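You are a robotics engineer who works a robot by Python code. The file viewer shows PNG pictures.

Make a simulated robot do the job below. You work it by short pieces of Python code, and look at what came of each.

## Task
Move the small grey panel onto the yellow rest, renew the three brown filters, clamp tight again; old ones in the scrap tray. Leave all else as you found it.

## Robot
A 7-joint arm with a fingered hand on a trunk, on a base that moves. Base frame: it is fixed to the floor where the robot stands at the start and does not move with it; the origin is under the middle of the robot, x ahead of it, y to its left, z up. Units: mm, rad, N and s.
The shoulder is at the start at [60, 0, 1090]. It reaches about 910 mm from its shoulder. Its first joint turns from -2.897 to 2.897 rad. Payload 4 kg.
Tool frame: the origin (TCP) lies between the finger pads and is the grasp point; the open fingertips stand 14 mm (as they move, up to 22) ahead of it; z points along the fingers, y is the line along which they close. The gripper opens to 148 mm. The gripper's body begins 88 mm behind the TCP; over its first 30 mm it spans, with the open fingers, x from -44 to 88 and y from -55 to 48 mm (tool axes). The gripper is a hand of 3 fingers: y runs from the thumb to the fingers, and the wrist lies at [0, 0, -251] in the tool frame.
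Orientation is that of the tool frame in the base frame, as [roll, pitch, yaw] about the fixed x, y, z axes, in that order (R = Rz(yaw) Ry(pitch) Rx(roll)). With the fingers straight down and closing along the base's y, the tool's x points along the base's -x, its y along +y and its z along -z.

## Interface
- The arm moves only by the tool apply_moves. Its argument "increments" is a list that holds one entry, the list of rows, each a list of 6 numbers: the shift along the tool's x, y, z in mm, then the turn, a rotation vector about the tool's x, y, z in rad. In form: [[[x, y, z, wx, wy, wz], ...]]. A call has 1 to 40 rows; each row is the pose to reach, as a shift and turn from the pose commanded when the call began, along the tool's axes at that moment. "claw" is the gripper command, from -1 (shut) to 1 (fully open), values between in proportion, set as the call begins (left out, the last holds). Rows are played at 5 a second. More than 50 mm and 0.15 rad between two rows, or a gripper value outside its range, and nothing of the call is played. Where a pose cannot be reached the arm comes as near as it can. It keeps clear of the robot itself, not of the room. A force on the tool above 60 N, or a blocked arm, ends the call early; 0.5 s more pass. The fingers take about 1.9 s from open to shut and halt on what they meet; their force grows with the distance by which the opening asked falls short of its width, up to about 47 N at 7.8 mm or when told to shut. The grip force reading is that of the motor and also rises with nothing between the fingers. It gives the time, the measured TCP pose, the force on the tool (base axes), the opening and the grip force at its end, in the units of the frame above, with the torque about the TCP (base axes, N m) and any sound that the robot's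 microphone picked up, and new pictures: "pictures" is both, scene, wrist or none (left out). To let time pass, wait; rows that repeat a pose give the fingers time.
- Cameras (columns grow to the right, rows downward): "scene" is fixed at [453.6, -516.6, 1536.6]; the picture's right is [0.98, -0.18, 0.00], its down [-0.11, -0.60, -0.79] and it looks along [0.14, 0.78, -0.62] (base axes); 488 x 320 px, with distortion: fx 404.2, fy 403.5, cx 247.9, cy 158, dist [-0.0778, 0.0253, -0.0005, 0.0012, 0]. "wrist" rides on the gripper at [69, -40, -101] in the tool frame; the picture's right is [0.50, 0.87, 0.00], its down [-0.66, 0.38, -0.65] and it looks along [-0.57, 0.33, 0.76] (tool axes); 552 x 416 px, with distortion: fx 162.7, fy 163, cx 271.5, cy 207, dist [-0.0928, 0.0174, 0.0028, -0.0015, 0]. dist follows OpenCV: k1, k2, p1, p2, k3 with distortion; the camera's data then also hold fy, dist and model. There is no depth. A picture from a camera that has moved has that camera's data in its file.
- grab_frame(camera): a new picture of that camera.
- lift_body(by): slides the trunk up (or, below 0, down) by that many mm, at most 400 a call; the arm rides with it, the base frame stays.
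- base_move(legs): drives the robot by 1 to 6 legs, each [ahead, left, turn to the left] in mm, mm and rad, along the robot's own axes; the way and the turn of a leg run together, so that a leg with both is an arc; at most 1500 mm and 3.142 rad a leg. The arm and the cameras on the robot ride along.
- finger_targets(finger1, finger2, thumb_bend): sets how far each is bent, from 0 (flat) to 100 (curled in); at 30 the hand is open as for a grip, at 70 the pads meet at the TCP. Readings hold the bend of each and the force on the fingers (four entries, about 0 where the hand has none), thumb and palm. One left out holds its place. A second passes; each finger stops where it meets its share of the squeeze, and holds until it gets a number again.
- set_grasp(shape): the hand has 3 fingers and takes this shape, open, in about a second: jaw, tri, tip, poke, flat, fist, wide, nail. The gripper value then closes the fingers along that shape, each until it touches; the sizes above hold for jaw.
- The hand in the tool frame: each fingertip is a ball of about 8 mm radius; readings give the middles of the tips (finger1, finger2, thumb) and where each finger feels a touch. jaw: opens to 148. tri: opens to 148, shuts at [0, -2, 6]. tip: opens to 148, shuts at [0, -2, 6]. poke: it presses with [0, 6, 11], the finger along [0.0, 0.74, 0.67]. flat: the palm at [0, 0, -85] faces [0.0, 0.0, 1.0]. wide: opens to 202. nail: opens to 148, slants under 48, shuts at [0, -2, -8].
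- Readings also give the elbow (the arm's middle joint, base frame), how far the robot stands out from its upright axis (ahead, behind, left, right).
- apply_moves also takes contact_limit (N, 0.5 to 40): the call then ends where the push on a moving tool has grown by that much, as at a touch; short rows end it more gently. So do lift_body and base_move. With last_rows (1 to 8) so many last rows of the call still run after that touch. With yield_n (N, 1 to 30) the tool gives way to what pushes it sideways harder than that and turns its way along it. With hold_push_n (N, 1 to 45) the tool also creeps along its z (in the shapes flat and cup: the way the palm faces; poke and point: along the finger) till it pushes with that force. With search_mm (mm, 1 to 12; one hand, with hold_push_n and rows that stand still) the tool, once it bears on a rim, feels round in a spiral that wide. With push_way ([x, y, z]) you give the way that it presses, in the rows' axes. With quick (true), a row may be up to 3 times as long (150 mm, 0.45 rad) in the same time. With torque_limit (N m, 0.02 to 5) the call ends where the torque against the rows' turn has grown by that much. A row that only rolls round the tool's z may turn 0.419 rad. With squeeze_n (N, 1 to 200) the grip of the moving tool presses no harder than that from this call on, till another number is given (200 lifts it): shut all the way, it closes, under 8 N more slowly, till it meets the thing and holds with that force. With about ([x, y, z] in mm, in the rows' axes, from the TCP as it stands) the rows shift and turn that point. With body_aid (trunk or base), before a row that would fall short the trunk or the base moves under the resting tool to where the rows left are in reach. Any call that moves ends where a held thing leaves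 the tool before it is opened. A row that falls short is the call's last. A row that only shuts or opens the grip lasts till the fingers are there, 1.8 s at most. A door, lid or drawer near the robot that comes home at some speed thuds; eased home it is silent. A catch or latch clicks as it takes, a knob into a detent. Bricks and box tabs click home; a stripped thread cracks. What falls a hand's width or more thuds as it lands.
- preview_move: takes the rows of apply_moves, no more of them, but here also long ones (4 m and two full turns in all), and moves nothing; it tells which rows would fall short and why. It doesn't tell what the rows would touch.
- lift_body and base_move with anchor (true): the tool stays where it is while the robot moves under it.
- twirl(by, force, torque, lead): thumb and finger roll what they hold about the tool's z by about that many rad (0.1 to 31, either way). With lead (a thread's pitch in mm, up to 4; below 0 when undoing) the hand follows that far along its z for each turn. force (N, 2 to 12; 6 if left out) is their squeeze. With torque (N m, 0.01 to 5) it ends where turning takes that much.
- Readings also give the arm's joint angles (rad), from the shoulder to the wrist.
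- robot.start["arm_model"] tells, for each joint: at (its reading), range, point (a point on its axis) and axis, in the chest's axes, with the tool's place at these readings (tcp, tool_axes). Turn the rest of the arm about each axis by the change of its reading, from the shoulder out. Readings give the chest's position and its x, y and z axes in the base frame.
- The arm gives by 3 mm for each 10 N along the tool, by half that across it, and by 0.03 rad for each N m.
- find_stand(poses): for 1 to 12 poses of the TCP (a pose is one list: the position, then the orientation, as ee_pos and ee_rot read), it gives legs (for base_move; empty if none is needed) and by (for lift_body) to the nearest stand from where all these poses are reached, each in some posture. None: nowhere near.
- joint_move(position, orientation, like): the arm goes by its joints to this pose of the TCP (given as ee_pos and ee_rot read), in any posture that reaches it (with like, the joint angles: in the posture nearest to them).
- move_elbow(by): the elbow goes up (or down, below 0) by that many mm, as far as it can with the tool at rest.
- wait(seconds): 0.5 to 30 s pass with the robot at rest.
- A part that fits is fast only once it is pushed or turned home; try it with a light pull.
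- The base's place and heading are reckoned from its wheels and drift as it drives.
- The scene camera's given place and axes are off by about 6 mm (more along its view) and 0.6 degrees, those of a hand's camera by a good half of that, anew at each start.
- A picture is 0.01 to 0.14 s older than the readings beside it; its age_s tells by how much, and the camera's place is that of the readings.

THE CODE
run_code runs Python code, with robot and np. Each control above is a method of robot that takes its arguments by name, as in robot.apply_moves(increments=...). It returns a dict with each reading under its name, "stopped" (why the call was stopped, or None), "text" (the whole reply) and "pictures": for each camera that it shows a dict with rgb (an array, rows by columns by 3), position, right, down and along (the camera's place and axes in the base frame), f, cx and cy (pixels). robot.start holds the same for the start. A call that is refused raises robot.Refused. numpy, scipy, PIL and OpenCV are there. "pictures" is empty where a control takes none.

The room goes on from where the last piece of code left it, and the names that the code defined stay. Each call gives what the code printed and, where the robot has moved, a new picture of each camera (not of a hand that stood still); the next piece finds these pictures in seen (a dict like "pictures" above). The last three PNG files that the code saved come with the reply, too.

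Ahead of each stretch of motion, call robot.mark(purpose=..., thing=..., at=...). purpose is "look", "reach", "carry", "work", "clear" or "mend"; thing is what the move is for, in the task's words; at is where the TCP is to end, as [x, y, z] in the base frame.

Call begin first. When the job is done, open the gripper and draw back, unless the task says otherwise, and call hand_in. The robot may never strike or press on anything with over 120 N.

Request:
begin()

```text
The code runs in /workdir/runs/start0.
t: 0.0
ee_pos: [298.5, -125.9, 1149.1]
ee_rot: [-3.141, 0.0, 3.14]
contact_force: [0.0, 0.1, 0.4]
wrist_torque: [0.0, 0.01, -0.01]
opening: 147.8
grip_force: 0.1
shape: jaw
bend: [30.0, 30.0, 30.0]
finger forces: [0.0, 0.0, 0.0, 0.1, 0.1, 0.0]
fingertips: [[71.4, 40.9, 6.3], [-70.3, 41.7, 5.3], [0.1, -81.8, 5.9]]
joint angles: [0.279, -0.276, -0.164, 2.025, -0.045, 1.389, -2.0]
elbow: [6.9, 9.8, 1423.5]
trunk travel left (down, up): [-525.0, 65.0]
robot x, y, heading: [0.3, -0.9, 0.001]
stands out: [381.0, 285.0, 339.0, 261.0]
chest position: [0.1, -1.9, 1089.3]
chest axes: [[1.0, 0.0, 0.0], [0.0, 1.0, 0.0], [0.0, 0.0, 1.0]]
at 0 s; pictures: scene, wrist
```

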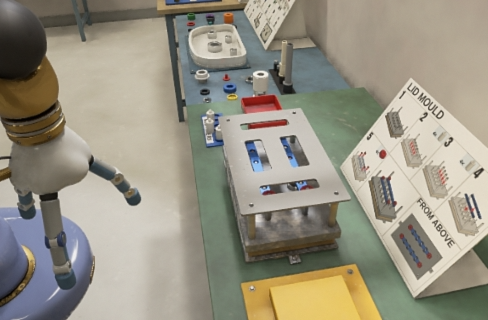

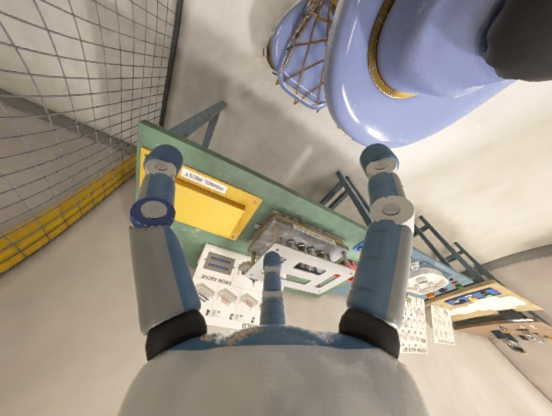

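```python
from PIL import Image
import cv2, json
print(robot.start.keys())
for k,v in robot.start.items():
    if k not in('pictures','text'): print(k,v)
for c,p in robot.start['pictures'].items():
    print(c,{k:v for k,v in p.items() if k!='rgb'})
def save(rgb,name,box=None,s=3):
    im=Image.fromarray(np.asarray(rgb).astype(np.uint8))
    if box: im=im.crop(box)
    im=im.resize((int(im.width*s),int(im.height*s)),Image.LANCZOS); im.save(name)
sc=robot.start['pictures']['scene']['rgb']
save(sc,'a.png',None,3)
save(sc,'b.png',(330,70,488,310),6)
save(sc,'c.png',(180,60,370,290),6)
```

```text
dict_keys(['stopped', 'text', 't', 'ee_pos', 'ee_rot', 'contact_force', 'wrist_torque', 'opening', 'grip_force', 'shape', 'bend', 'finger forces', 'fingertips', 'joint angles', 'elbow', 'trunk travel left (down, up)', 'robot x, y, heading', 'stands out', 'chest position', 'chest axes', 'pictures', 'arm_model'])
stopped None
t 0.0
ee_pos [298.5, -125.9, 1149.1]
ee_rot [-3.141, 0.0, 3.14]
contact_force [0.0, 0.1, 0.4]
wrist_torque [0.0, 0.01, -0.01]
opening 147.8
grip_force 0.1
shape jaw
bend [30.0, 30.0, 30.0]
finger forces [0.0, 0.0, 0.0, 0.1, 0.1, 0.0]
fingertips [[71.4, 40.9, 6.3], [-70.3, 41.7, 5.3], [0.1, -81.8, 5.9]]
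joint angles [0.279, -0.276, -0.164, 2.025, -0.045, 1.389, -2.0]
elbow [6.9, 9.8, 1423.5]
trunk travel left (down, up) [-525.0, 65.0]
robot x, y, heading [0.3, -0.9, 0.001]
stands out [381.0, 285.0, 339.0, 261.0]
chest position [0.1, -1.9, 1089.3]
chest axes [[1.0, 0.0, 0.0], [0.0, 1.0, 0.0], [0.0, 0.0, 1.0]]
arm_model {'at': [0.27873, -0.27559, -0.16424, 2.02458, -0.0452, 1.38928, -1.99945], 'range': [[-2.86234, 2.86234], [-1.46608, 2.05949], [-2.56563, 2.56563], [0.03491, 2.56563], [-2.86234, 2.86234], [-2.00713, 2.00713], [-3.00197, 3.00197]], 'point': [[60.0, 0.0, -161.7], [60.0, -0.1, 0.2], [33.6, 7.5, 97.4], [3.7, 9.9, 333.9], [101.6, -36.7, 351.1], [298.3, -126.6, 311.4], [298.3, -126.6, 241.4]], 'axis': [[0.0, 0.0, -1.0], [0.2751, 0.9614, 0.0], [-0.2616, 0.0748, 0.9623], [0.4226, 0.9052, 0.0445], [0.8946, -0.4088, -0.1806], [0.4156, 0.9095, 0.0001], [-0.0001, 0.0001, -1.0]], 'slides': [False, False, False, False, False, False, False], 'tcp': [298.3, -126.6, 60.7], 'tool_axes': [[-1.0, -0.0001, 0.0001], [-0.0001, 1.0, 0.0001], [-0.0001, 0.0001, -1.0]]}
scene {'position': array([ 453.6, -516.6, 1536.6]), 'right': array([ 0.983 , -0.1834,  0.    ]), 'down': array([-0.1128, -0.6047, -0.7884]), 'along': array([ 0.1446,  0.775 , -0.6152]), 'f': 404.2, 'cx': 247.9, 'cy': 158.0, 'fy': 403.5, 'dist': array([-0.0778,  0.0253, -0.0005,  0.0012,  0.    ]), 'model': 'radial', 'age_s': 0.101}
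wrist {'position': array([ 229.8, -164.7, 1252.4]), 'right': array([-5.005e-01,  8.657e-01, -3.000e-04]), 'down': array([0.6552, 0.379 , 0.6536]), 'along': array([ 0.566 ,  0.327 , -0.7568]), 'f': 162.7, 'cx': 271.5, 'cy': 207.0, 'fy': 163.0, 'dist': array([-0.0928,  0.0174,  0.0028, -0.0015,  0.    ]), 'model': 'radial', 'age_s': 0.084}
at 0 s; pictures: a.png, b.png, c.png
```

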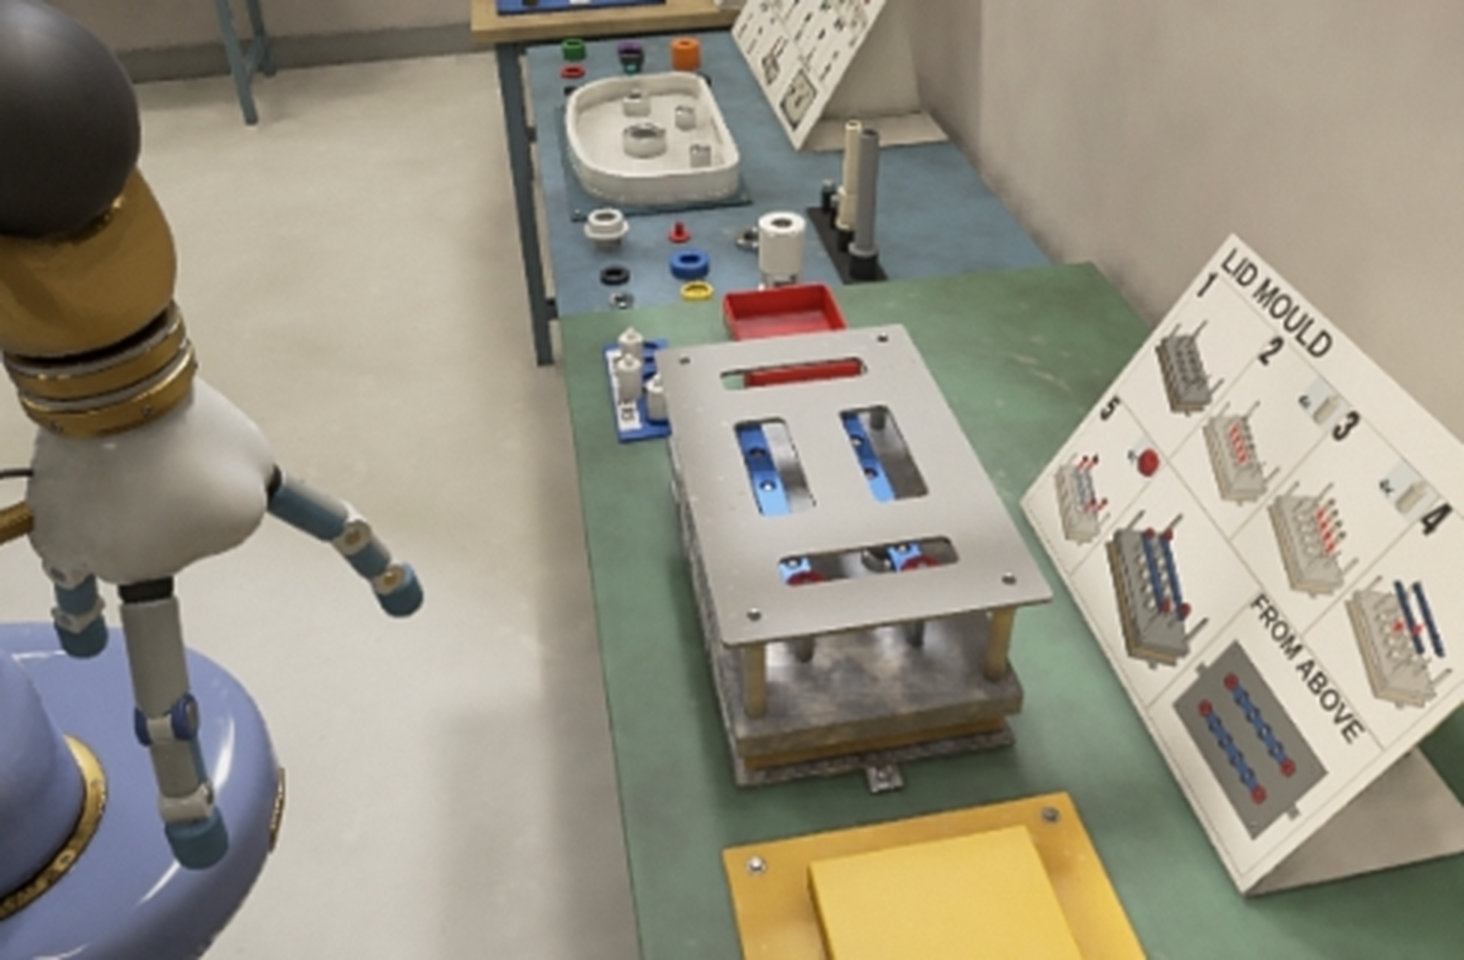

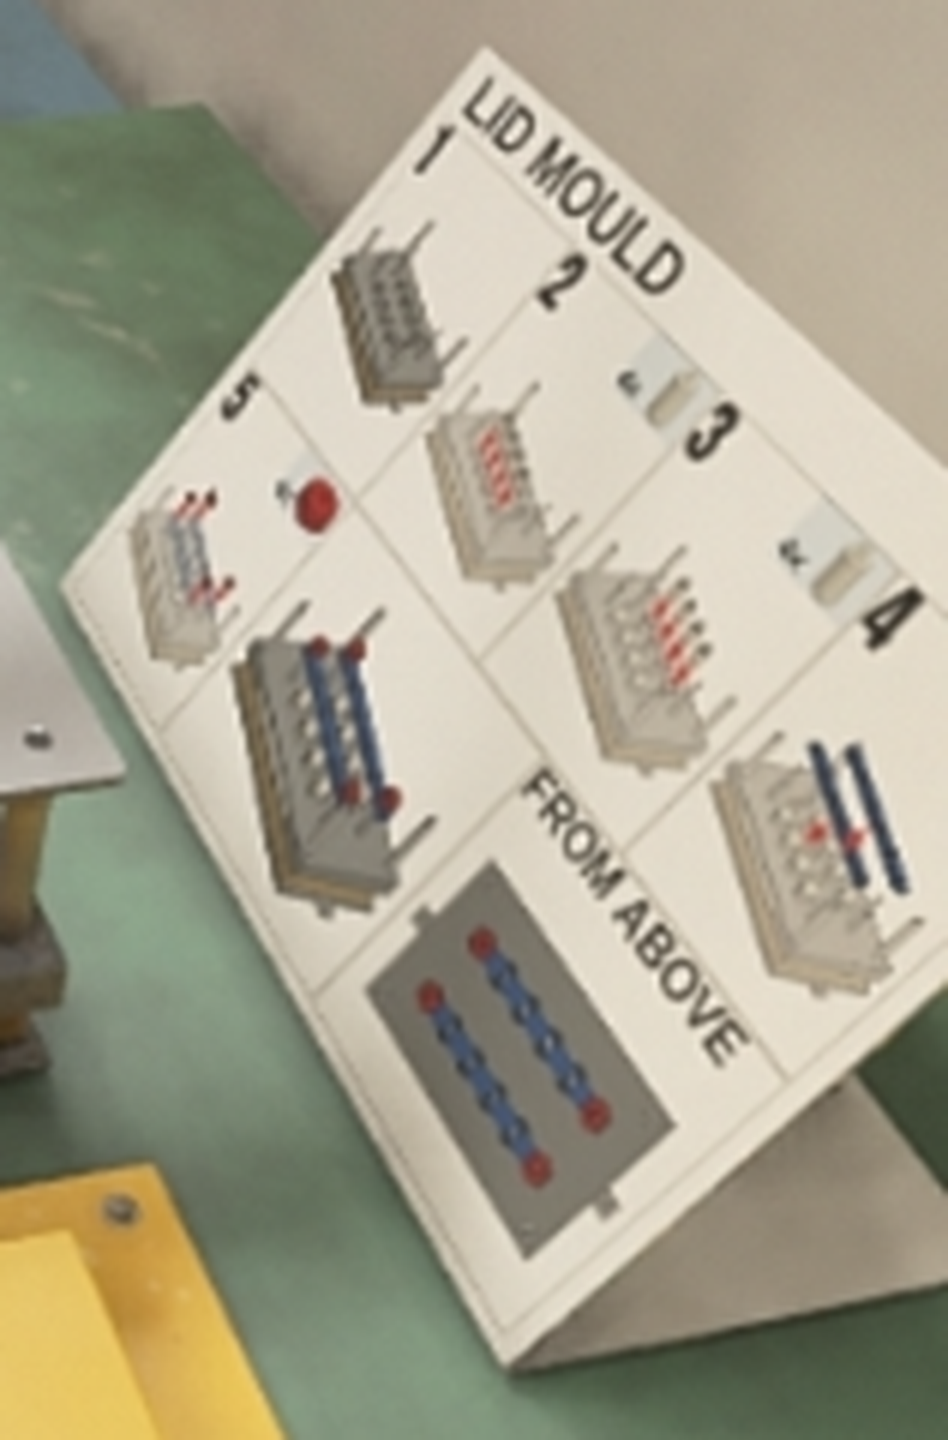

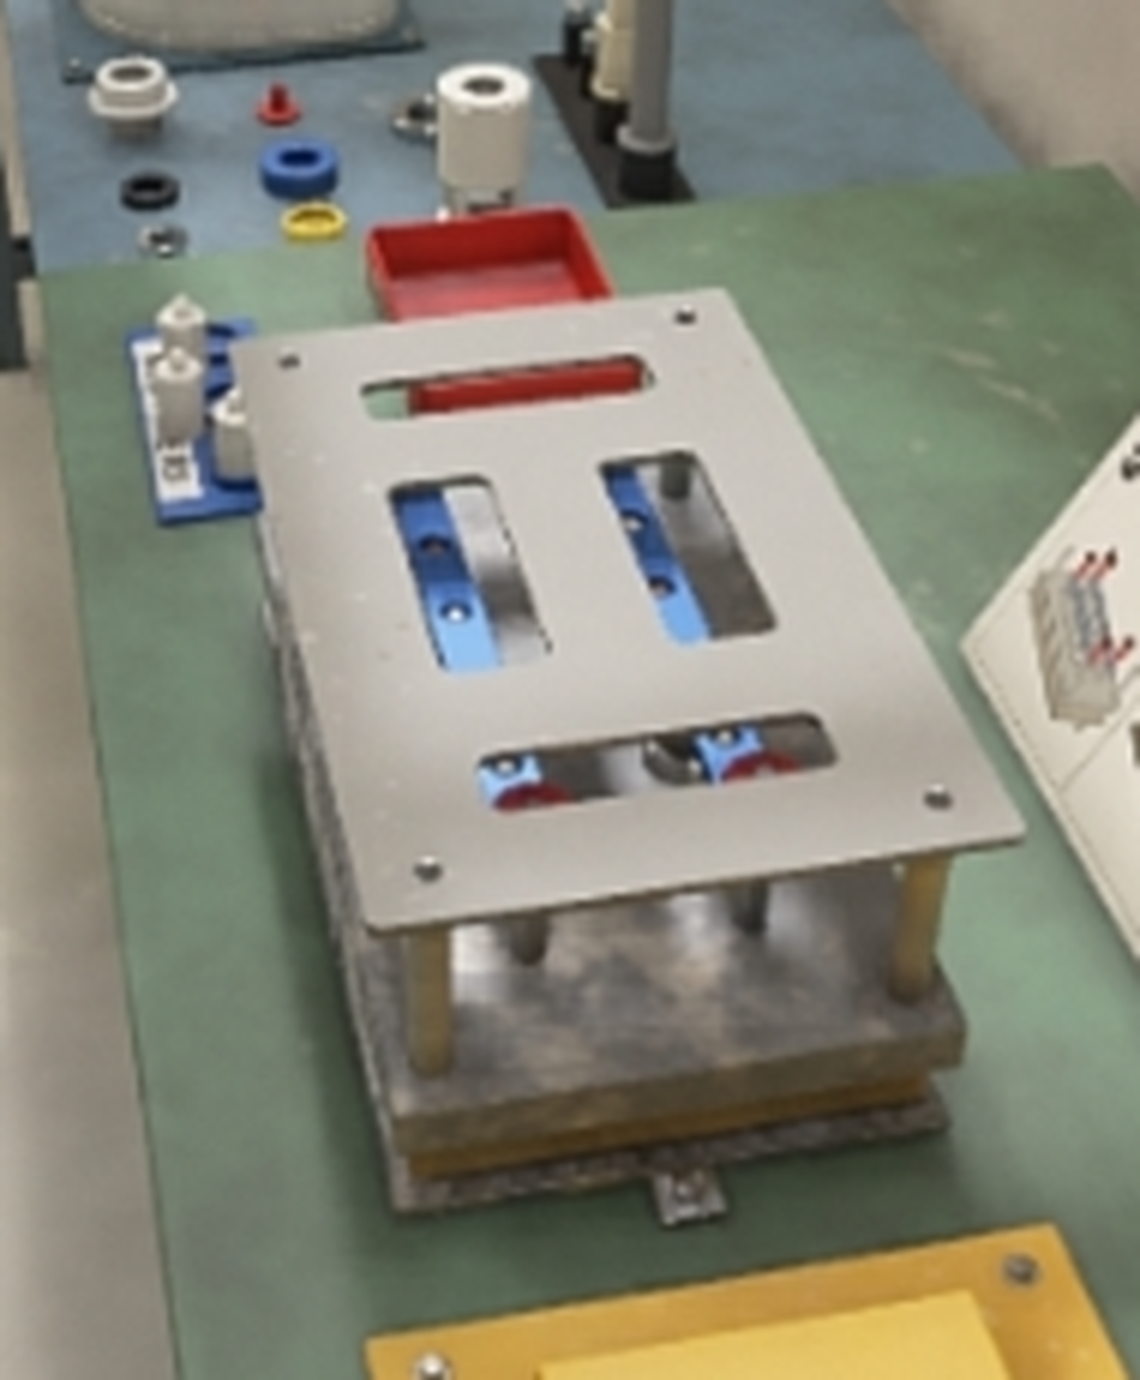

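```python
def avg(cam,n=6):
    ps=[robot.grab_frame(camera=cam) for i in range(n)]
    ps=[(p['pictures'][cam] if 'pictures' in p else p) for p in ps]
    q=dict(ps[-1]); q['rgb']=np.mean([p['rgb'].astype(float) for p in ps],0).round().astype(np.uint8)
    return q
r=robot.grab_frame(camera='wrist'); print(r.keys())
W0=avg('wrist'); S0=avg('scene')
save(W0['rgb'],'a.png',(120,110,480,360),4.5)
save(W0['rgb'],'b.png',(230,190,400,320),9)
```

```text
dict_keys(['stopped', 'text', 'taken', 'pictures'])
at 0 s; pictures: a.png, b.png
```

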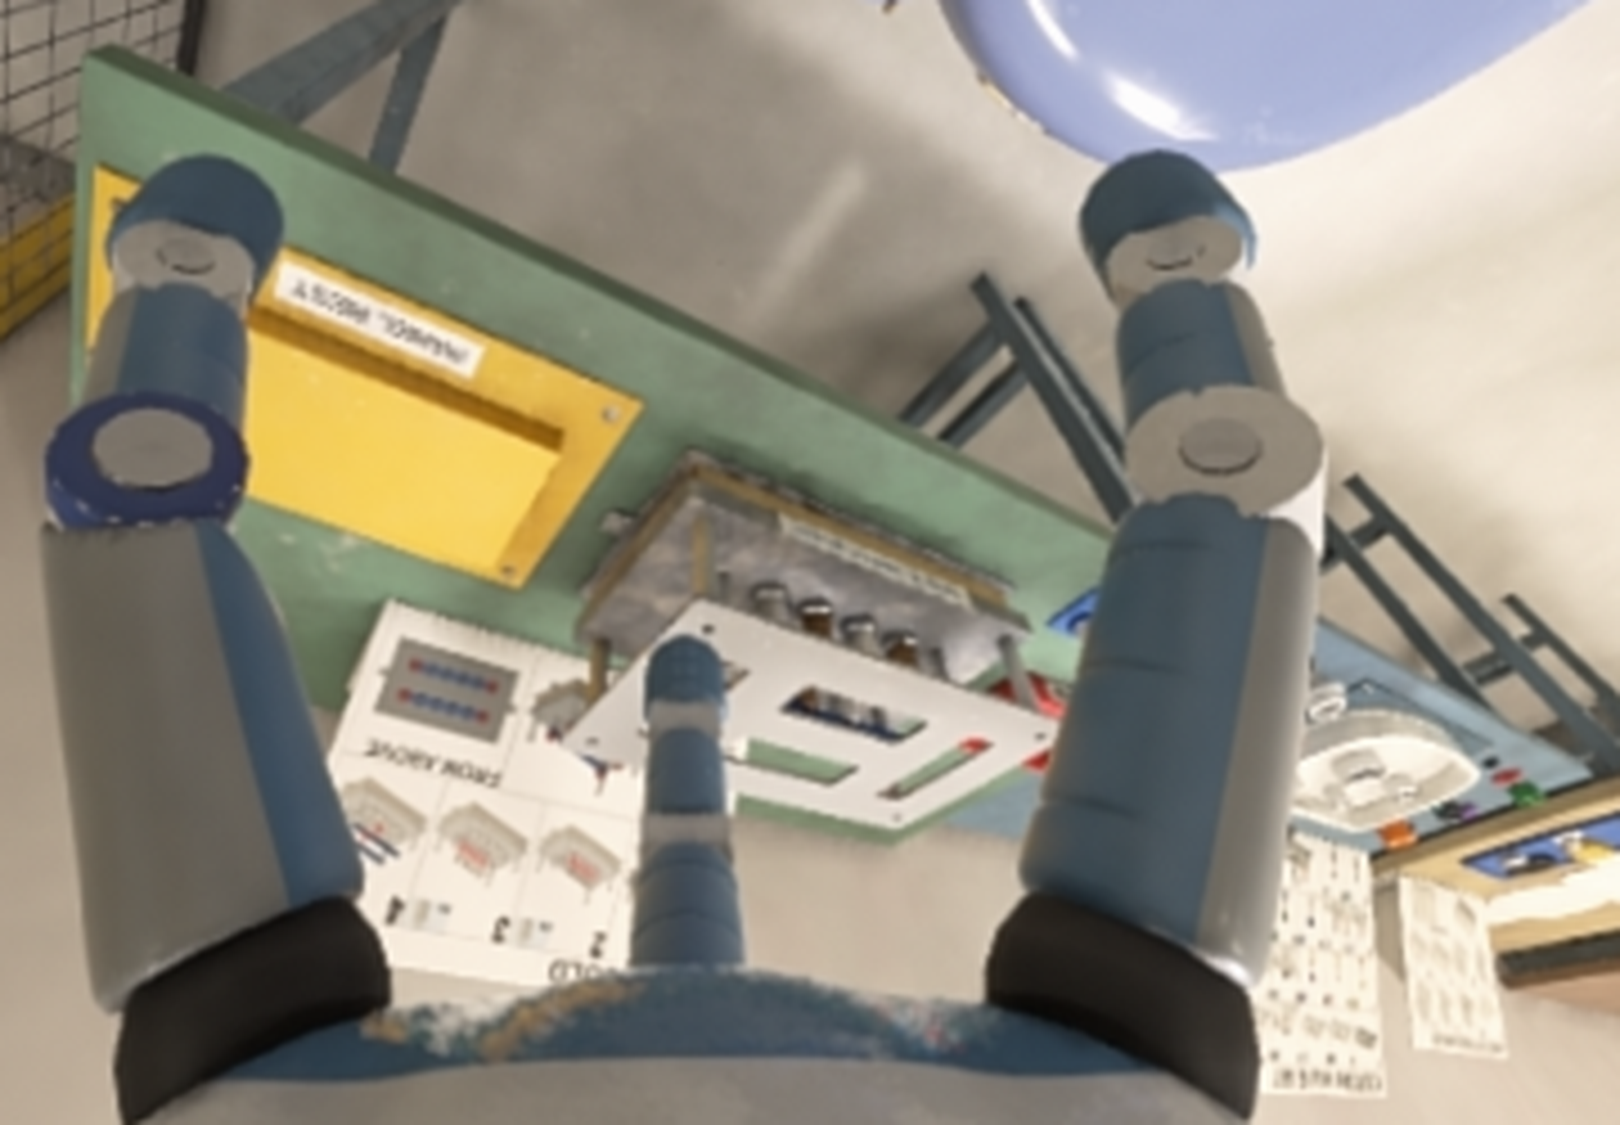

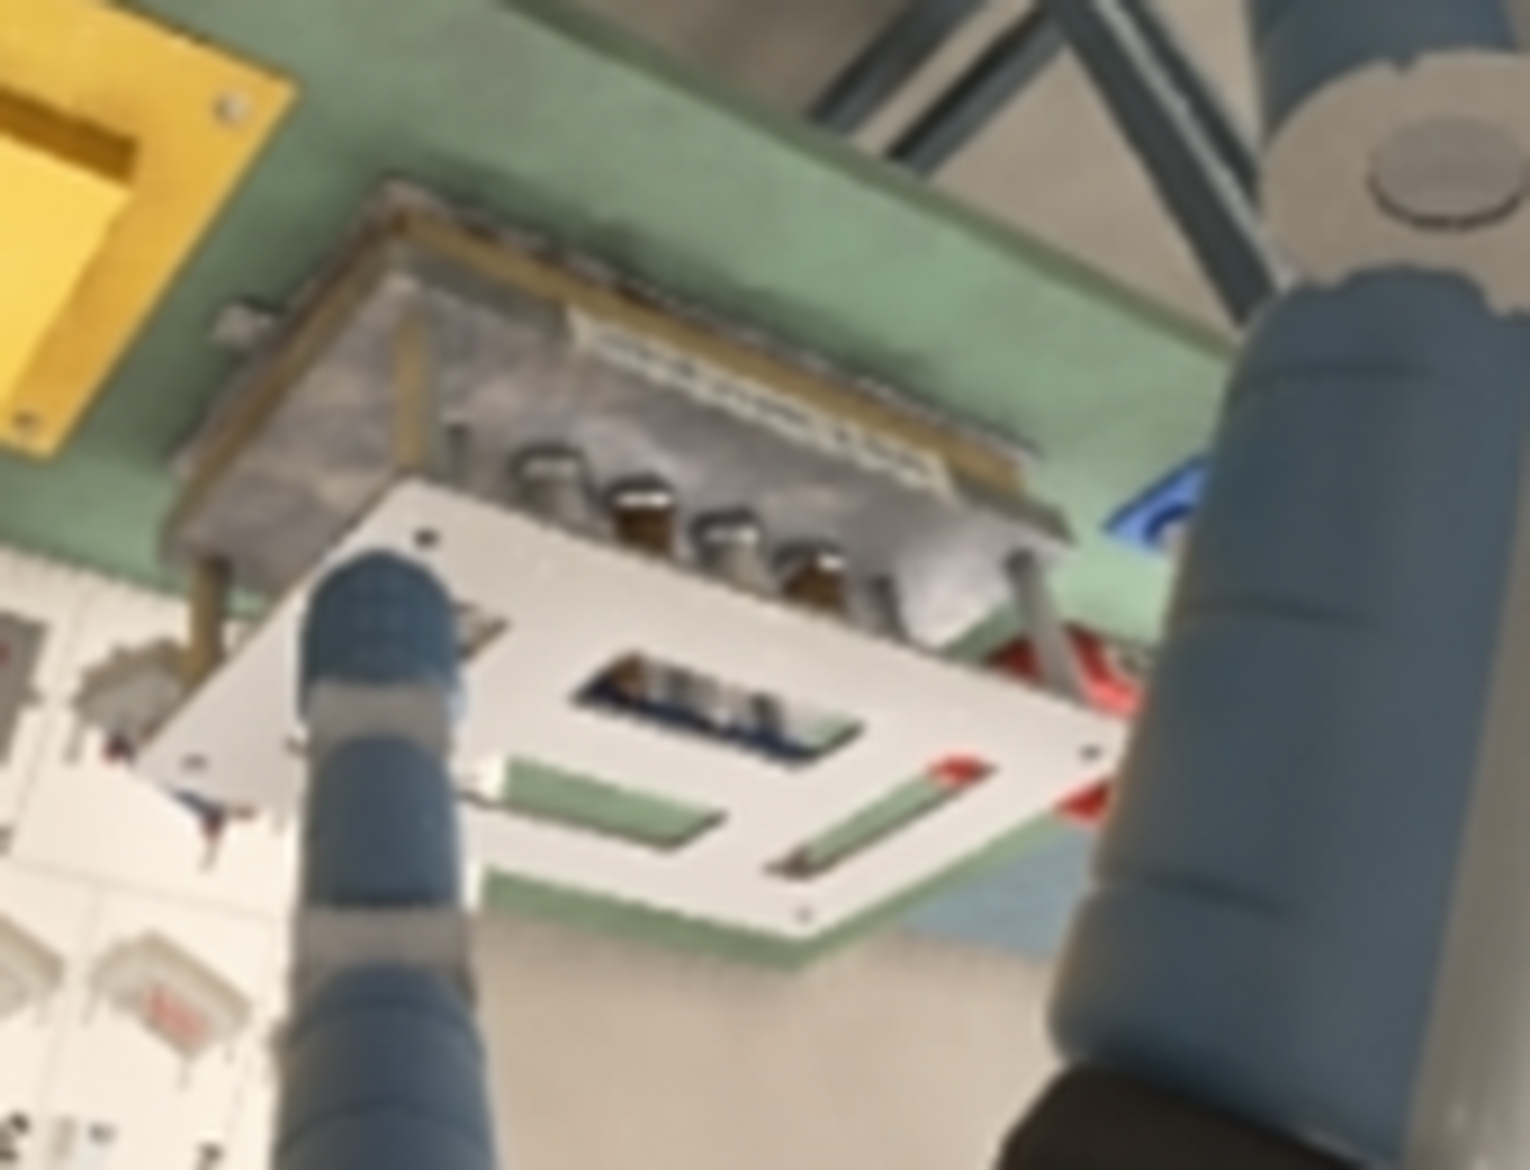

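```python
from scipy.spatial.transform import Rotation as Rot
from scipy.optimize import least_squares
def Kd(p): return np.array([[p['f'],0,p['cx']],[0,p.get('fy',p['f']),p['cy']],[0,0,1.]]), np.array(p['dist'],float)
def Rc(p):
    R=np.array([p['right'],p['down'],p['along']],float).T
    u,s,vt=np.linalg.svd(R); return u@vt
def ray(p,uv):
    K,d=Kd(p)
    n=cv2.undistortPointsIter(np.array([[uv]],float),K,d,None,None,(3,100,1e-10))[0,0]
    v=Rc(p)@np.array([n[0],n[1],1.]); return np.array(p['position'],float),v/np.linalg.norm(v)
def onz(p,uv,z):
    o,v=ray(p,uv); return o+v*(z-o[2])/v[2]
def proj(p,X):
    K,d=Kd(p); X=np.atleast_2d(np.array(X,float))
    Y=(X-np.array(p['position']))@Rc(p)
    uv,_=cv2.projectPoints(Y,np.zeros(3),np.zeros(3),K,d); return uv[:,0,:]
def tri(obs):
    A=np.zeros((3,3));b=np.zeros(3);rs=[]
    for p,uv in obs:
        o,v=ray(p,uv);M=np.eye(3)-np.outer(v,v);A+=M;b+=M@o;rs.append((o,M))
    X=np.linalg.solve(A,b); return X,[float(np.linalg.norm(M@(X-o))) for o,M in rs]
def px(box,s,x,y): return (box[0]+x/s-0.5,box[1]+y/s-0.5)
sb=(180,60);wb=(230,190)
pairs={'hole NN':((428,869),(428,538)),'hole FN':((938,798),(194,763)),'hole NF':((289,360),(1090,751)),'hole FF':((685,317),(804,914)),
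'tab':((688,1190),(236,322)),'basecorner':((395,1212),(390,180)),'yscrew near':((432,1366),(230,105)),'yscrew far':((1020,1270),(27,420)),
'ycorner near':((366,1338),(298,88)),'ycorner far':((1054,1222),(48,462)),'post':((432,1072),(412,318)),'pad corner':((540,1362),(132,186))}
for k,(a,b) in pairs.items():
    X,e=tri([(S0,px(sb,6,*a)),(W0,px(wb,9,*b))]);print(k,X.round(1),np.round(e,1))
```

```text
hole NN [564.4  45.5 977.2] [2.8 2.8]
hole FN [741.1  46.3 977.1] [2.3 2.3]
hole NF [563.6 358.7 976.8] [1.2 1.2]
hole FF [740.  361.2 977.2] [1.4 1.4]
tab [654.3  10.7 829.5] [1.2 1.2]
basecorner [549.5  23.2 830.7] [4.1 4.1]
yscrew near [549.7 -44.1 829.2] [2.1 2.1]
yscrew far [761.  -43.3 828.2] [2.5 2.5]
ycorner near [530.4 -26.5 827.6] [3.2 3.2]
ycorner far [780.6 -25.7 830.4] [4. 4.]
post [566.  42. 881.] [3.6 3.6]
pad corner [581.3 -66.1 855.4] [2.4 2.4]
at 0 s; pictures: none, as the robot has not moved
```

```python
from PIL import ImageDraw
def ortho(p,z,xr,yr,s=3,name=None,grid=20):
    # image: up = +x, left = +y
    xs=np.arange(xr[1],xr[0],-1/s); ys=np.arange(yr[1],yr[0],-1/s)
    Y,X=np.meshgrid(ys,xs)
    P=np.stack([X.ravel(),Y.ravel(),np.full(X.size,z)],1)
    K,d=Kd(p); C=(P-np.array(p['position']))@Rc(p)
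    a=C[:,0]/C[:,2];b=C[:,1]/C[:,2];r2=a*a+b*b
    f=1+d[0]*r2+d[1]*r2*r2+d[4]*r2**3
    u=K[0,0]*(a*f+2*d[2]*a*b+d[3]*(r2+2*a*a))+K[0,2]; v=K[1,1]*(b*f+d[2]*(r2+2*b*b)+2*d[3]*a*b)+K[1,2]
    u[C[:,2]<=0]=-10
    im=cv2.remap(np.asarray(p['rgb']).astype(np.uint8),u.reshape(X.shape).astype(np.float32),v.reshape(X.shape).astype(np.float32),cv2.INTER_CUBIC)
    im=Image.fromarray(im)
    if grid:
        dr=ImageDraw.Draw(im,'RGBA')
        for x in range(int(np.ceil(xr[0]/grid))*grid,int(xr[1]),grid):
            dr.line([(0,(xr[1]-x)*s),(im.width,(xr[1]-x)*s)],fill=(0,255,255,70)); dr.text((2,(xr[1]-x)*s),str(x),fill=(255,0,255,255))
        for y in range(int(np.ceil(yr[0]/grid))*grid,int(yr[1]),grid):
            dr.line([((yr[1]-y)*s,0),((yr[1]-y)*s,im.height)],fill=(0,255,255,70)); dr.text(((yr[1]-y)*s+2,2),str(y),fill=(255,0,255,255))
    if name: im.save(name)
    return im
ortho(S0,977,(520,790),(0,400),3.5,'a.png')
ortho(W0,977,(520,790),(0,400),3.5,'b.png')
ortho(W0,855,(440,900),(-460,60),2.5,'c.png')
```

```text
at 0 s; pictures: a.png, b.png, c.png
```

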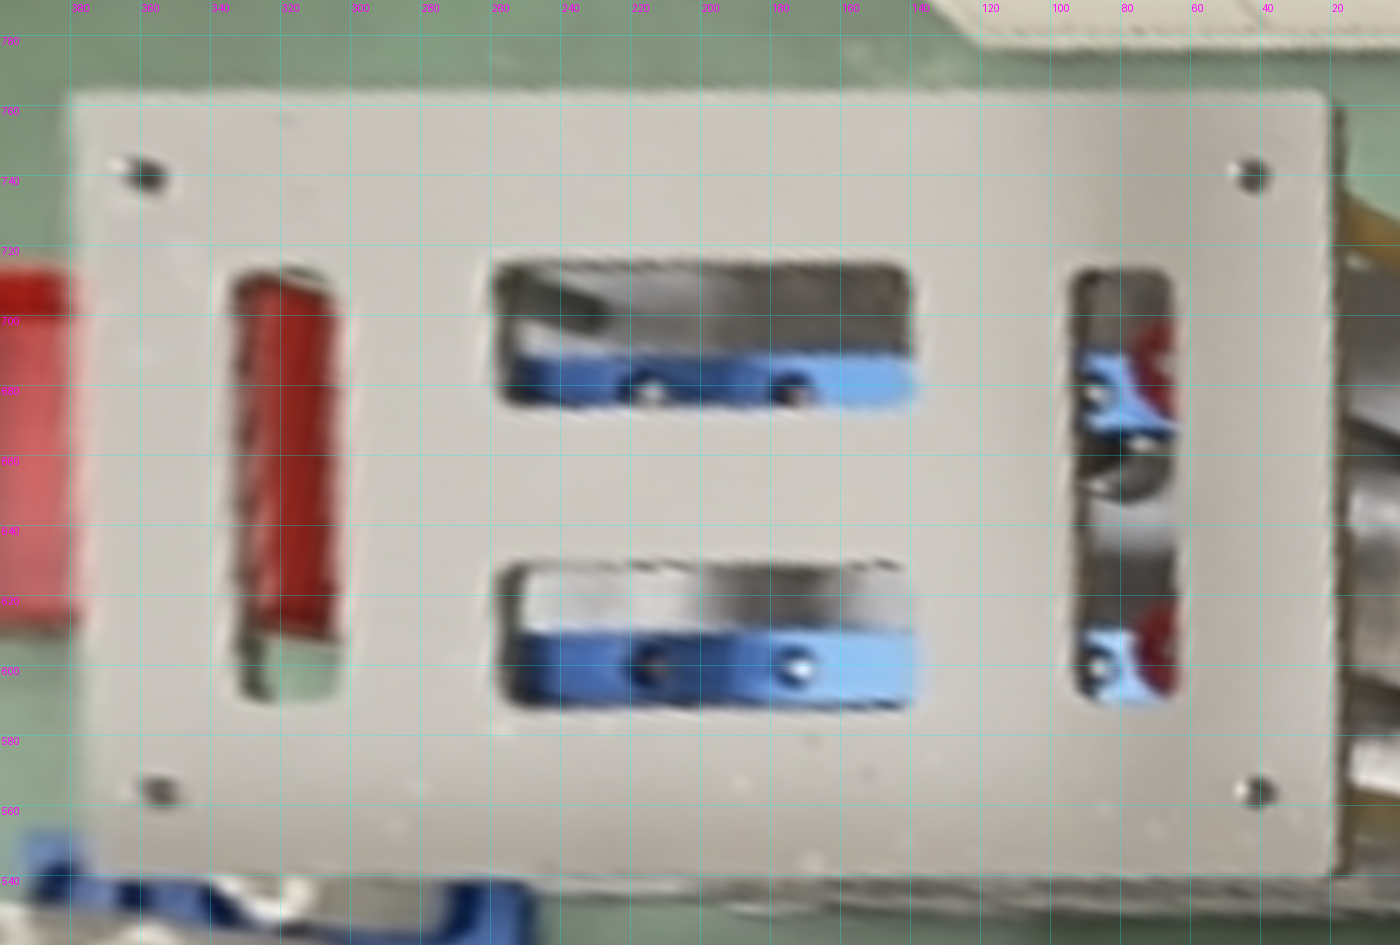

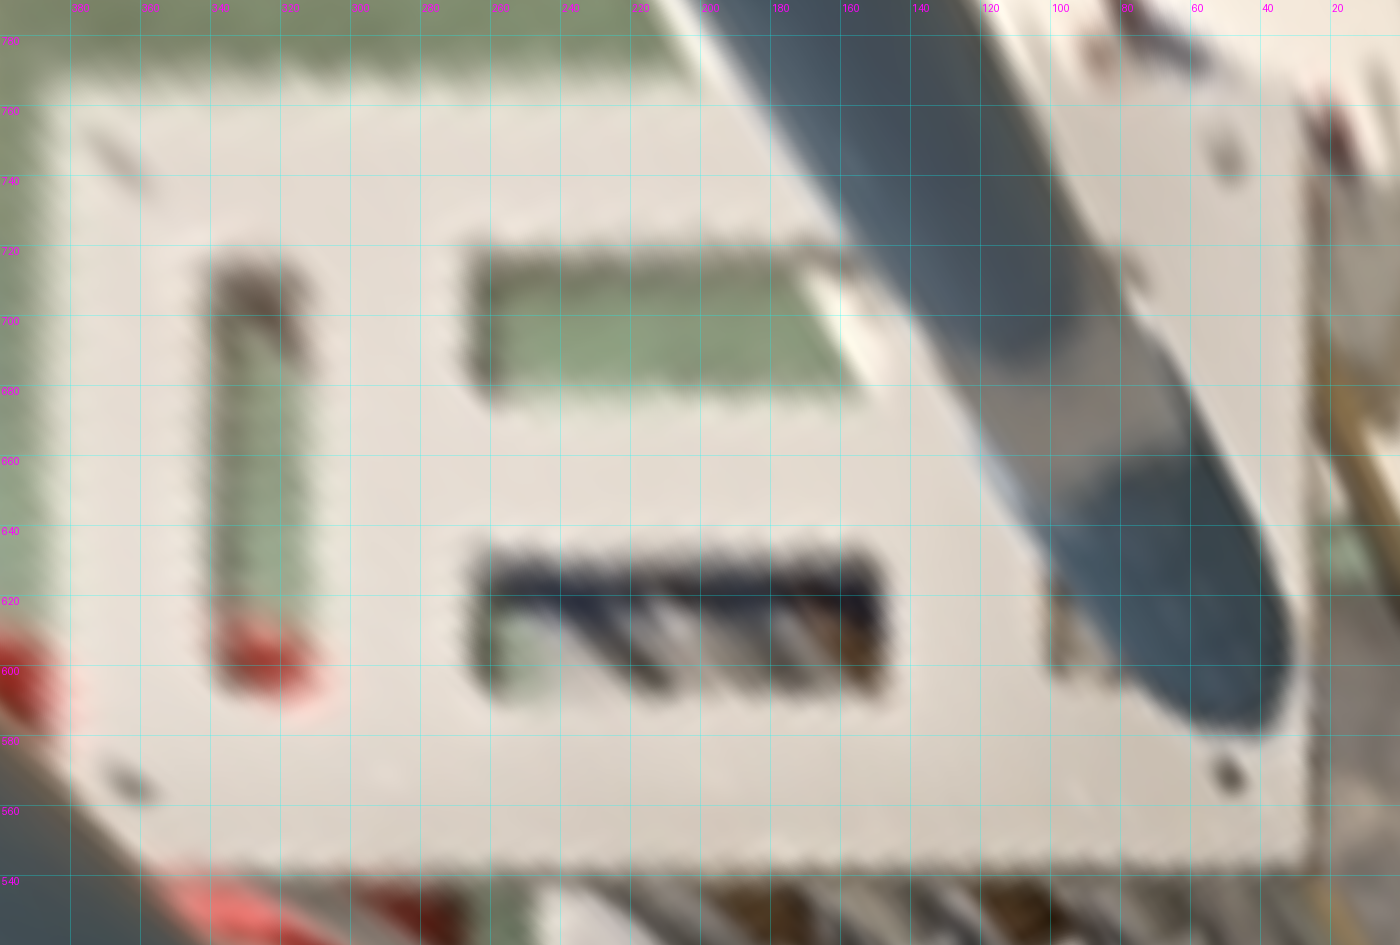

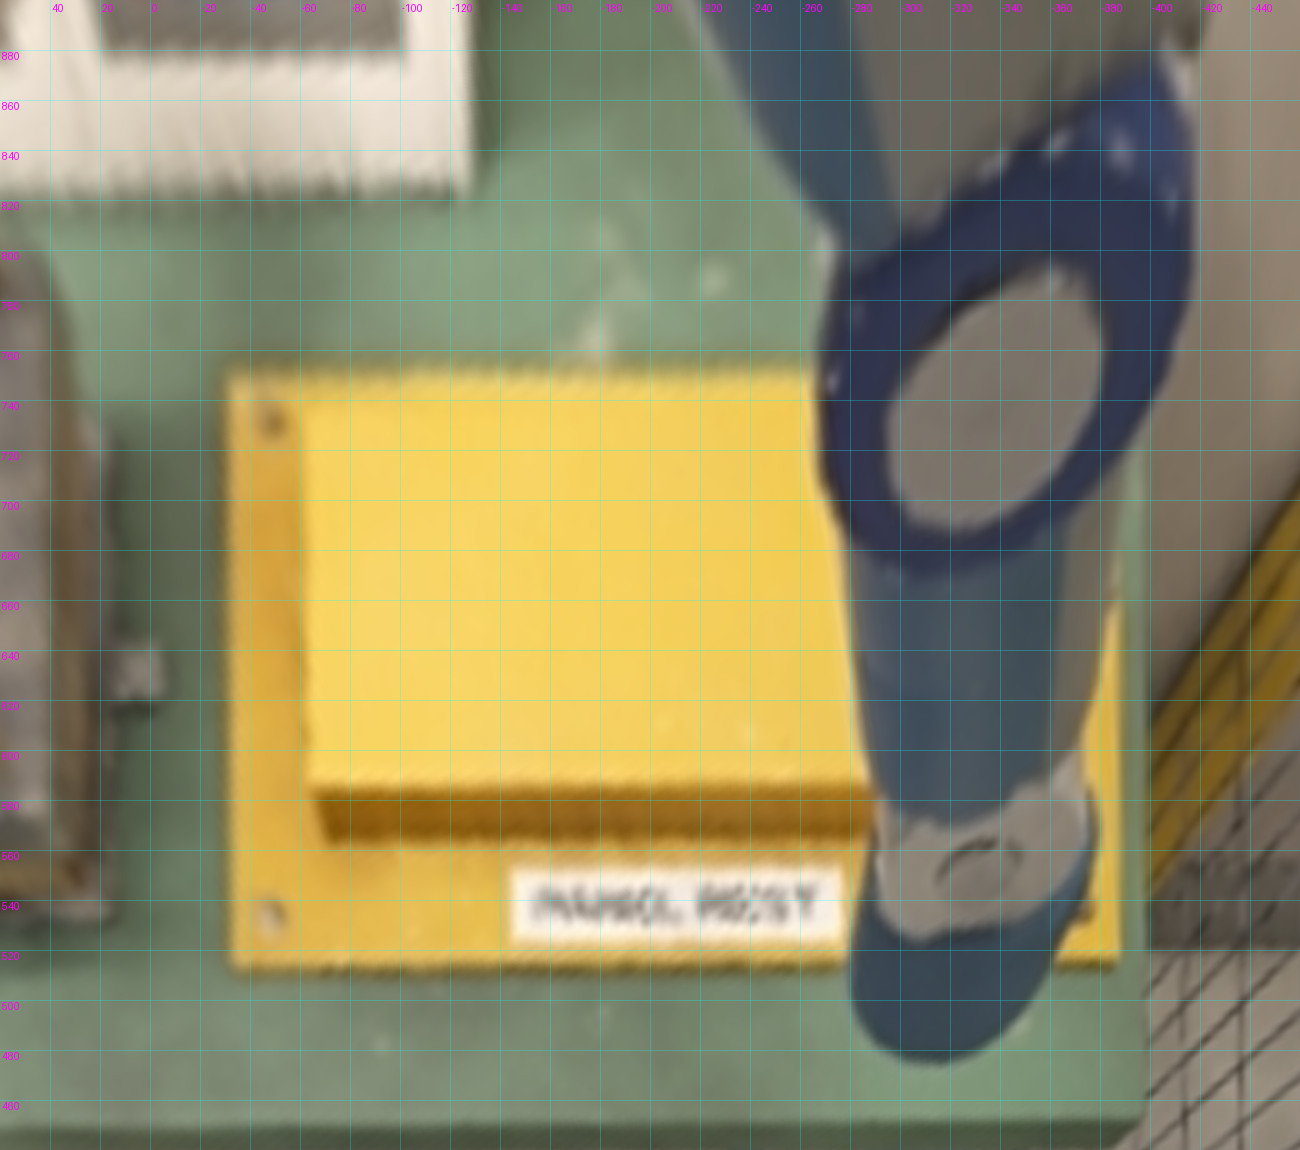

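```python
am=robot.start['arm_model']
PT=np.array(am['point']);AX=np.array(am['axis']);AX/=np.linalg.norm(AX,axis=1)[:,None];Q0=np.array(am['at']);RG=np.array(am['range'])
TCP0=np.array(am['tcp']);RT0=np.array(am['tool_axes']).T
def fk(q):
    R=np.eye(3);t=np.zeros(3);pts=[]
    for i in range(7):
        pts.append(R@PT[i]+t)
        Ri=Rot.from_rotvec(AX[i]*(q[i]-Q0[i])).as_matrix()
        t=R@(PT[i]-Ri@PT[i])+t;R=R@Ri
    return R@TCP0+t,R@RT0,pts
for q4 in [0.035,0.2,0.4,0.6,0.8,1.0,1.2]:
    q=Q0.copy();q[3]=q4;p,R,pts=fk(q);print(q4,np.linalg.norm(pts[5]-pts[1]).round(1))
for n,uv,z in [('table edge',(640/3,955/3),825),('table edge2',(558/3,318/3),825),('table far',(1092/3,263/3),825),('tray1',(724/3,295/3),860),('tray2',(830/3,285/3),860),('tray3',(745/3,375/3),860),
  ('sp1',px(sb,6,180,312),880),('sp2',px(sb,6,176,362),880),('sp3',px(sb,6,238,410),880),('spc',px(sb,6,160,520),828),('spc2',px(sb,6,130,330),828),('card',(1245/3,893/3),825),('card2',(1022/3,503/3),825),('base',(285/3,790/3),100),('base',(285/3,790/3),200),('base',(285/3,790/3),300)]:
    print(n,onz(S0,uv,z).round())
def Rdown(yaw):  # yaw = heading of the tool's y axis minus 90deg; 0 = start pose
    return Rot.from_euler('z',yaw).as_matrix()@np.diag([-1.,1,-1])
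def eul(R): return Rot.from_matrix(R).as_euler('xyz')
P=[]
for p,y in [((652,203,1000),np.pi/2),((655,-214,870),np.pi/2),((655,-214,1020),np.pi/2),((694,315,1010),0),((694,85,1010),0),((680,560,950),0),((560,520,880),0)]:
    P.append(list(p)+list(eul(Rdown(y))))
print(robot.find_stand(poses=[[float(x) for x in p] for p in P])['text'])
save(S0['rgb'],'a.png',(0,60,170,320),5)
```

```text
0.035 661.2
0.2 664.0
0.4 661.4
0.6 652.1
0.8 636.4
1.0 614.3
1.2 586.0
table edge [464. -99. 825.]
table edge2 [465. 705. 825.]
table far [1124.  720.  825.]
tray1 [651. 661. 860.]
tray2 [773. 662. 860.]
tray3 [644. 496. 860.]
sp1 [534. 564. 880.]
sp2 [527. 516. 880.]
sp3 [552. 467. 880.]
spc [509. 455. 828.]
spc2 [511. 635. 828.]
card [ 867. -131.  825.]
card2 [867. 289. 825.]
base [ -6. 677. 100.]
base [ 26. 594. 200.]
base [ 58. 511. 300.]
legs: [[300.0, 150.0, 0.0]]
by: 0.0
at 0 s; pictures: scene, wrist, a.png
```

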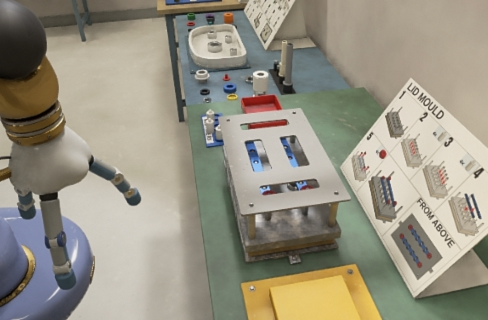

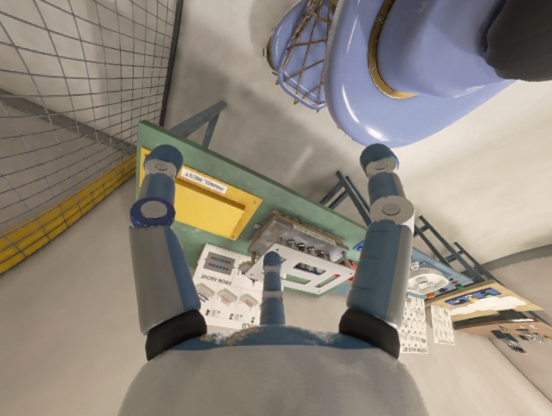

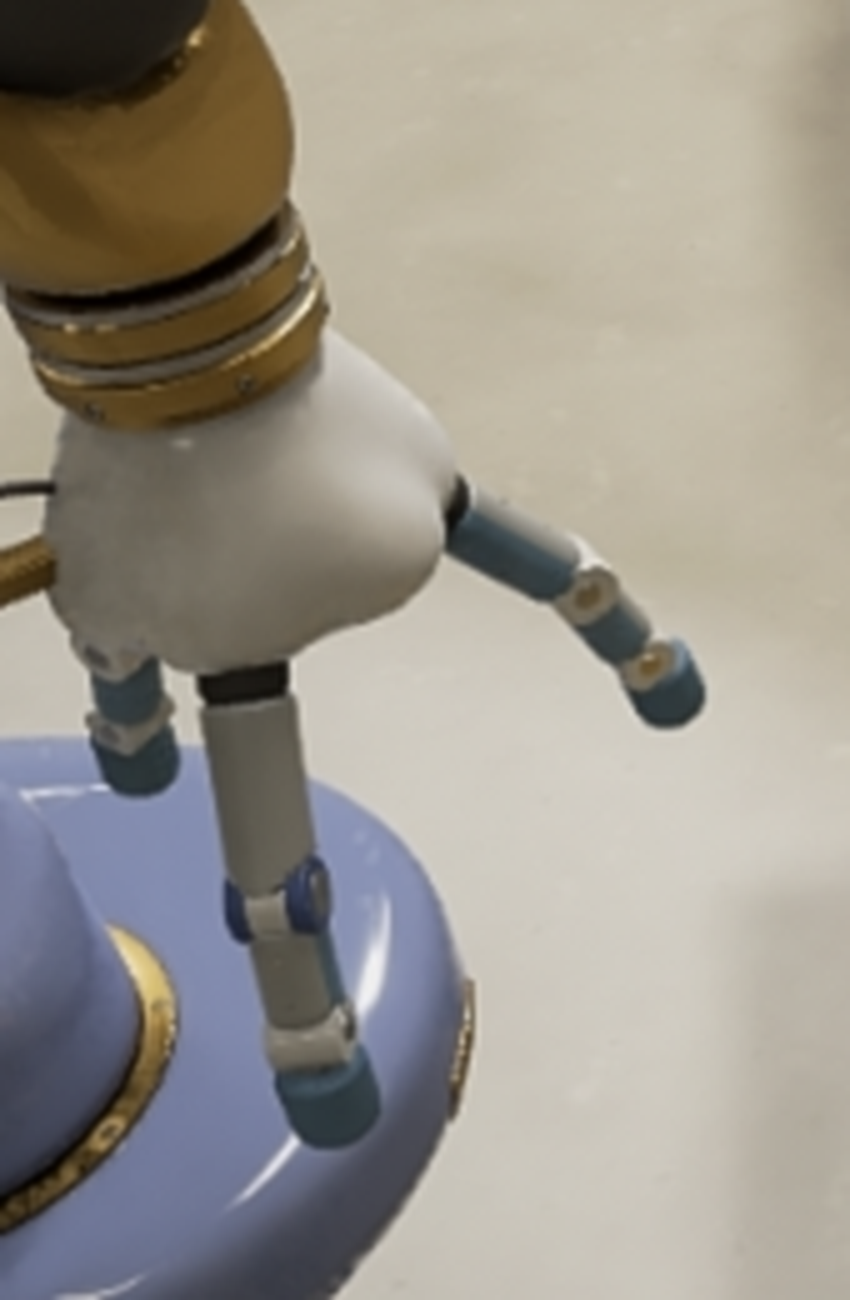

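```python
print(tri([(S0,px((0,60),5,462,1048)),(W0,px((120,110),4.5,1005,100))]))
for z in (0,100,200,300): print(z,onz(W0,(266,55),z).round(),onz(W0,(305,108),z).round())
def ik(p,R,chest,q0):
    def f(q):
        a,b,_=fk(q)
        return np.r_[a+chest-p,200*Rot.from_matrix(b@R.T).as_rotvec(),0.5*(q-q0)]
    s=least_squares(f,np.clip(q0,RG[:,0]+1e-3,RG[:,1]-1e-3),bounds=(RG[:,0],RG[:,1]))
    return s.x,np.linalg.norm(s.fun[:6])
for ch in [(160,170,1090),(160,200,1090),(170,200,1120)]:
  print(ch)
  for p,y in [((652,203,1000),np.pi/2),((655,-214,870),np.pi/2),((655,-214,1020),np.pi/2),((694,315,1010),0),((694,85,1010),0),((680,530,950),0),((680,530,1030),0),((534,564,880),0),((534,564,1000),0)]:
    q,e=ik(np.array(p,float),Rdown(y),np.array(ch,float),Q0);print(p,q.round(2),round(e,1))
save(W0['rgb'],'a.png',None,3)
```

```text
(array([235.69387339,  27.37972816, 867.61120608]), [2.037812323702453, 2.037812323702456])
0 [ 155. -244.    0.] [274. 127.   0.]
100 [ 161. -238.  100.] [271. 104. 100.]
200 [ 167. -231.  200.] [267.  80. 200.]
300 [ 173. -225.  300.] [264.  57. 300.]
(160, 170, 1090)
(652, 203, 1000) [ 0.13  0.33  0.25  1.82 -0.1   0.99 -2.98] 0.0
(655, -214, 870) [ 1.38  1.49  1.55  1.41 -1.57  1.53 -3.  ] 31.4
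(655, -214, 1020) [ 1.34  1.41  1.88  1.31 -1.57  1.86 -3.  ] 41.0
(694, 315, 1010) [-0.3   0.49 -0.    1.54  0.    1.11 -1.28] 0.0
(694, 85, 1010) [ 0.12  0.45 -0.08  1.61  0.04  1.09 -1.78] 0.0
(680, 530, 950) [-0.69  0.82 -0.04  1.14  0.03  1.17 -0.93] 0.0
(680, 530, 1030) [-0.68  0.77 -0.03  1.    0.02  1.38 -0.92] 0.0
(534, 564, 880) [-0.93  0.69 -0.05  1.63  0.04  0.82 -0.71] 0.0
(534, 564, 1000) [-0.85  0.52  0.07  1.52 -0.04  1.1  -0.64] 0.0
(160, 200, 1090)
(652, 203, 1000) [ 0.32  0.34  0.39  1.83 -0.15  1.   -3.  ] 0.0
(655, -214, 870) [ 1.39  1.45  1.5   1.38 -1.57  1.48 -3.  ] 44.1
(655, -214, 1020) [ 1.36  1.38  1.83  1.29 -1.57  1.8  -3.  ] 55.4
(694, 315, 1010) [-0.24  0.46 -0.01  1.58  0.    1.1  -1.34] 0.0
(694, 85, 1010) [ 0.17  0.46 -0.09  1.58  0.04  1.1  -1.84] 0.0
(680, 530, 950) [-0.64  0.76 -0.04  1.26  0.03  1.12 -0.97] 0.0
(680, 530, 1030) [-0.63  0.7  -0.02  1.13  0.01  1.32 -0.95] 0.0
(534, 564, 880) [-0.89  0.64 -0.05  1.74  0.04  0.77 -0.74] 0.0
(534, 564, 1000) [-0.79  0.46  0.1   1.63 -0.05  1.06 -0.67] 0.0
(170, 200, 1120)
(652, 203, 1000) [ 0.28  0.36  0.35  1.91 -0.15  0.9  -3.  ] 0.0
(655, -214, 870) [ 1.41  1.46  1.43  1.41 -1.57  1.41 -3.  ] 41.6
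(655, -214, 1020) [ 1.4   1.41  1.79  1.35 -1.57  1.76 -3.  ] 50.9
(694, 315, 1010) [-0.25  0.47 -0.01  1.67  0.01  1.   -1.33] 0.0
(694, 85, 1010) [ 0.18  0.47 -0.09  1.67  0.05  1.   -1.85] 0.0
(680, 530, 950) [-0.66  0.78 -0.05  1.33  0.04  1.03 -0.96] 0.0
(680, 530, 1030) [-0.64  0.69 -0.02  1.23  0.01  1.22 -0.94] 0.0
(534, 564, 880) [-0.94  0.69 -0.08  1.77  0.08  0.69 -0.76] 0.0
(534, 564, 1000) [-0.82  0.48  0.07  1.69 -0.04  0.97 -0.66] 0.0
at 0 s; pictures: a.png
```

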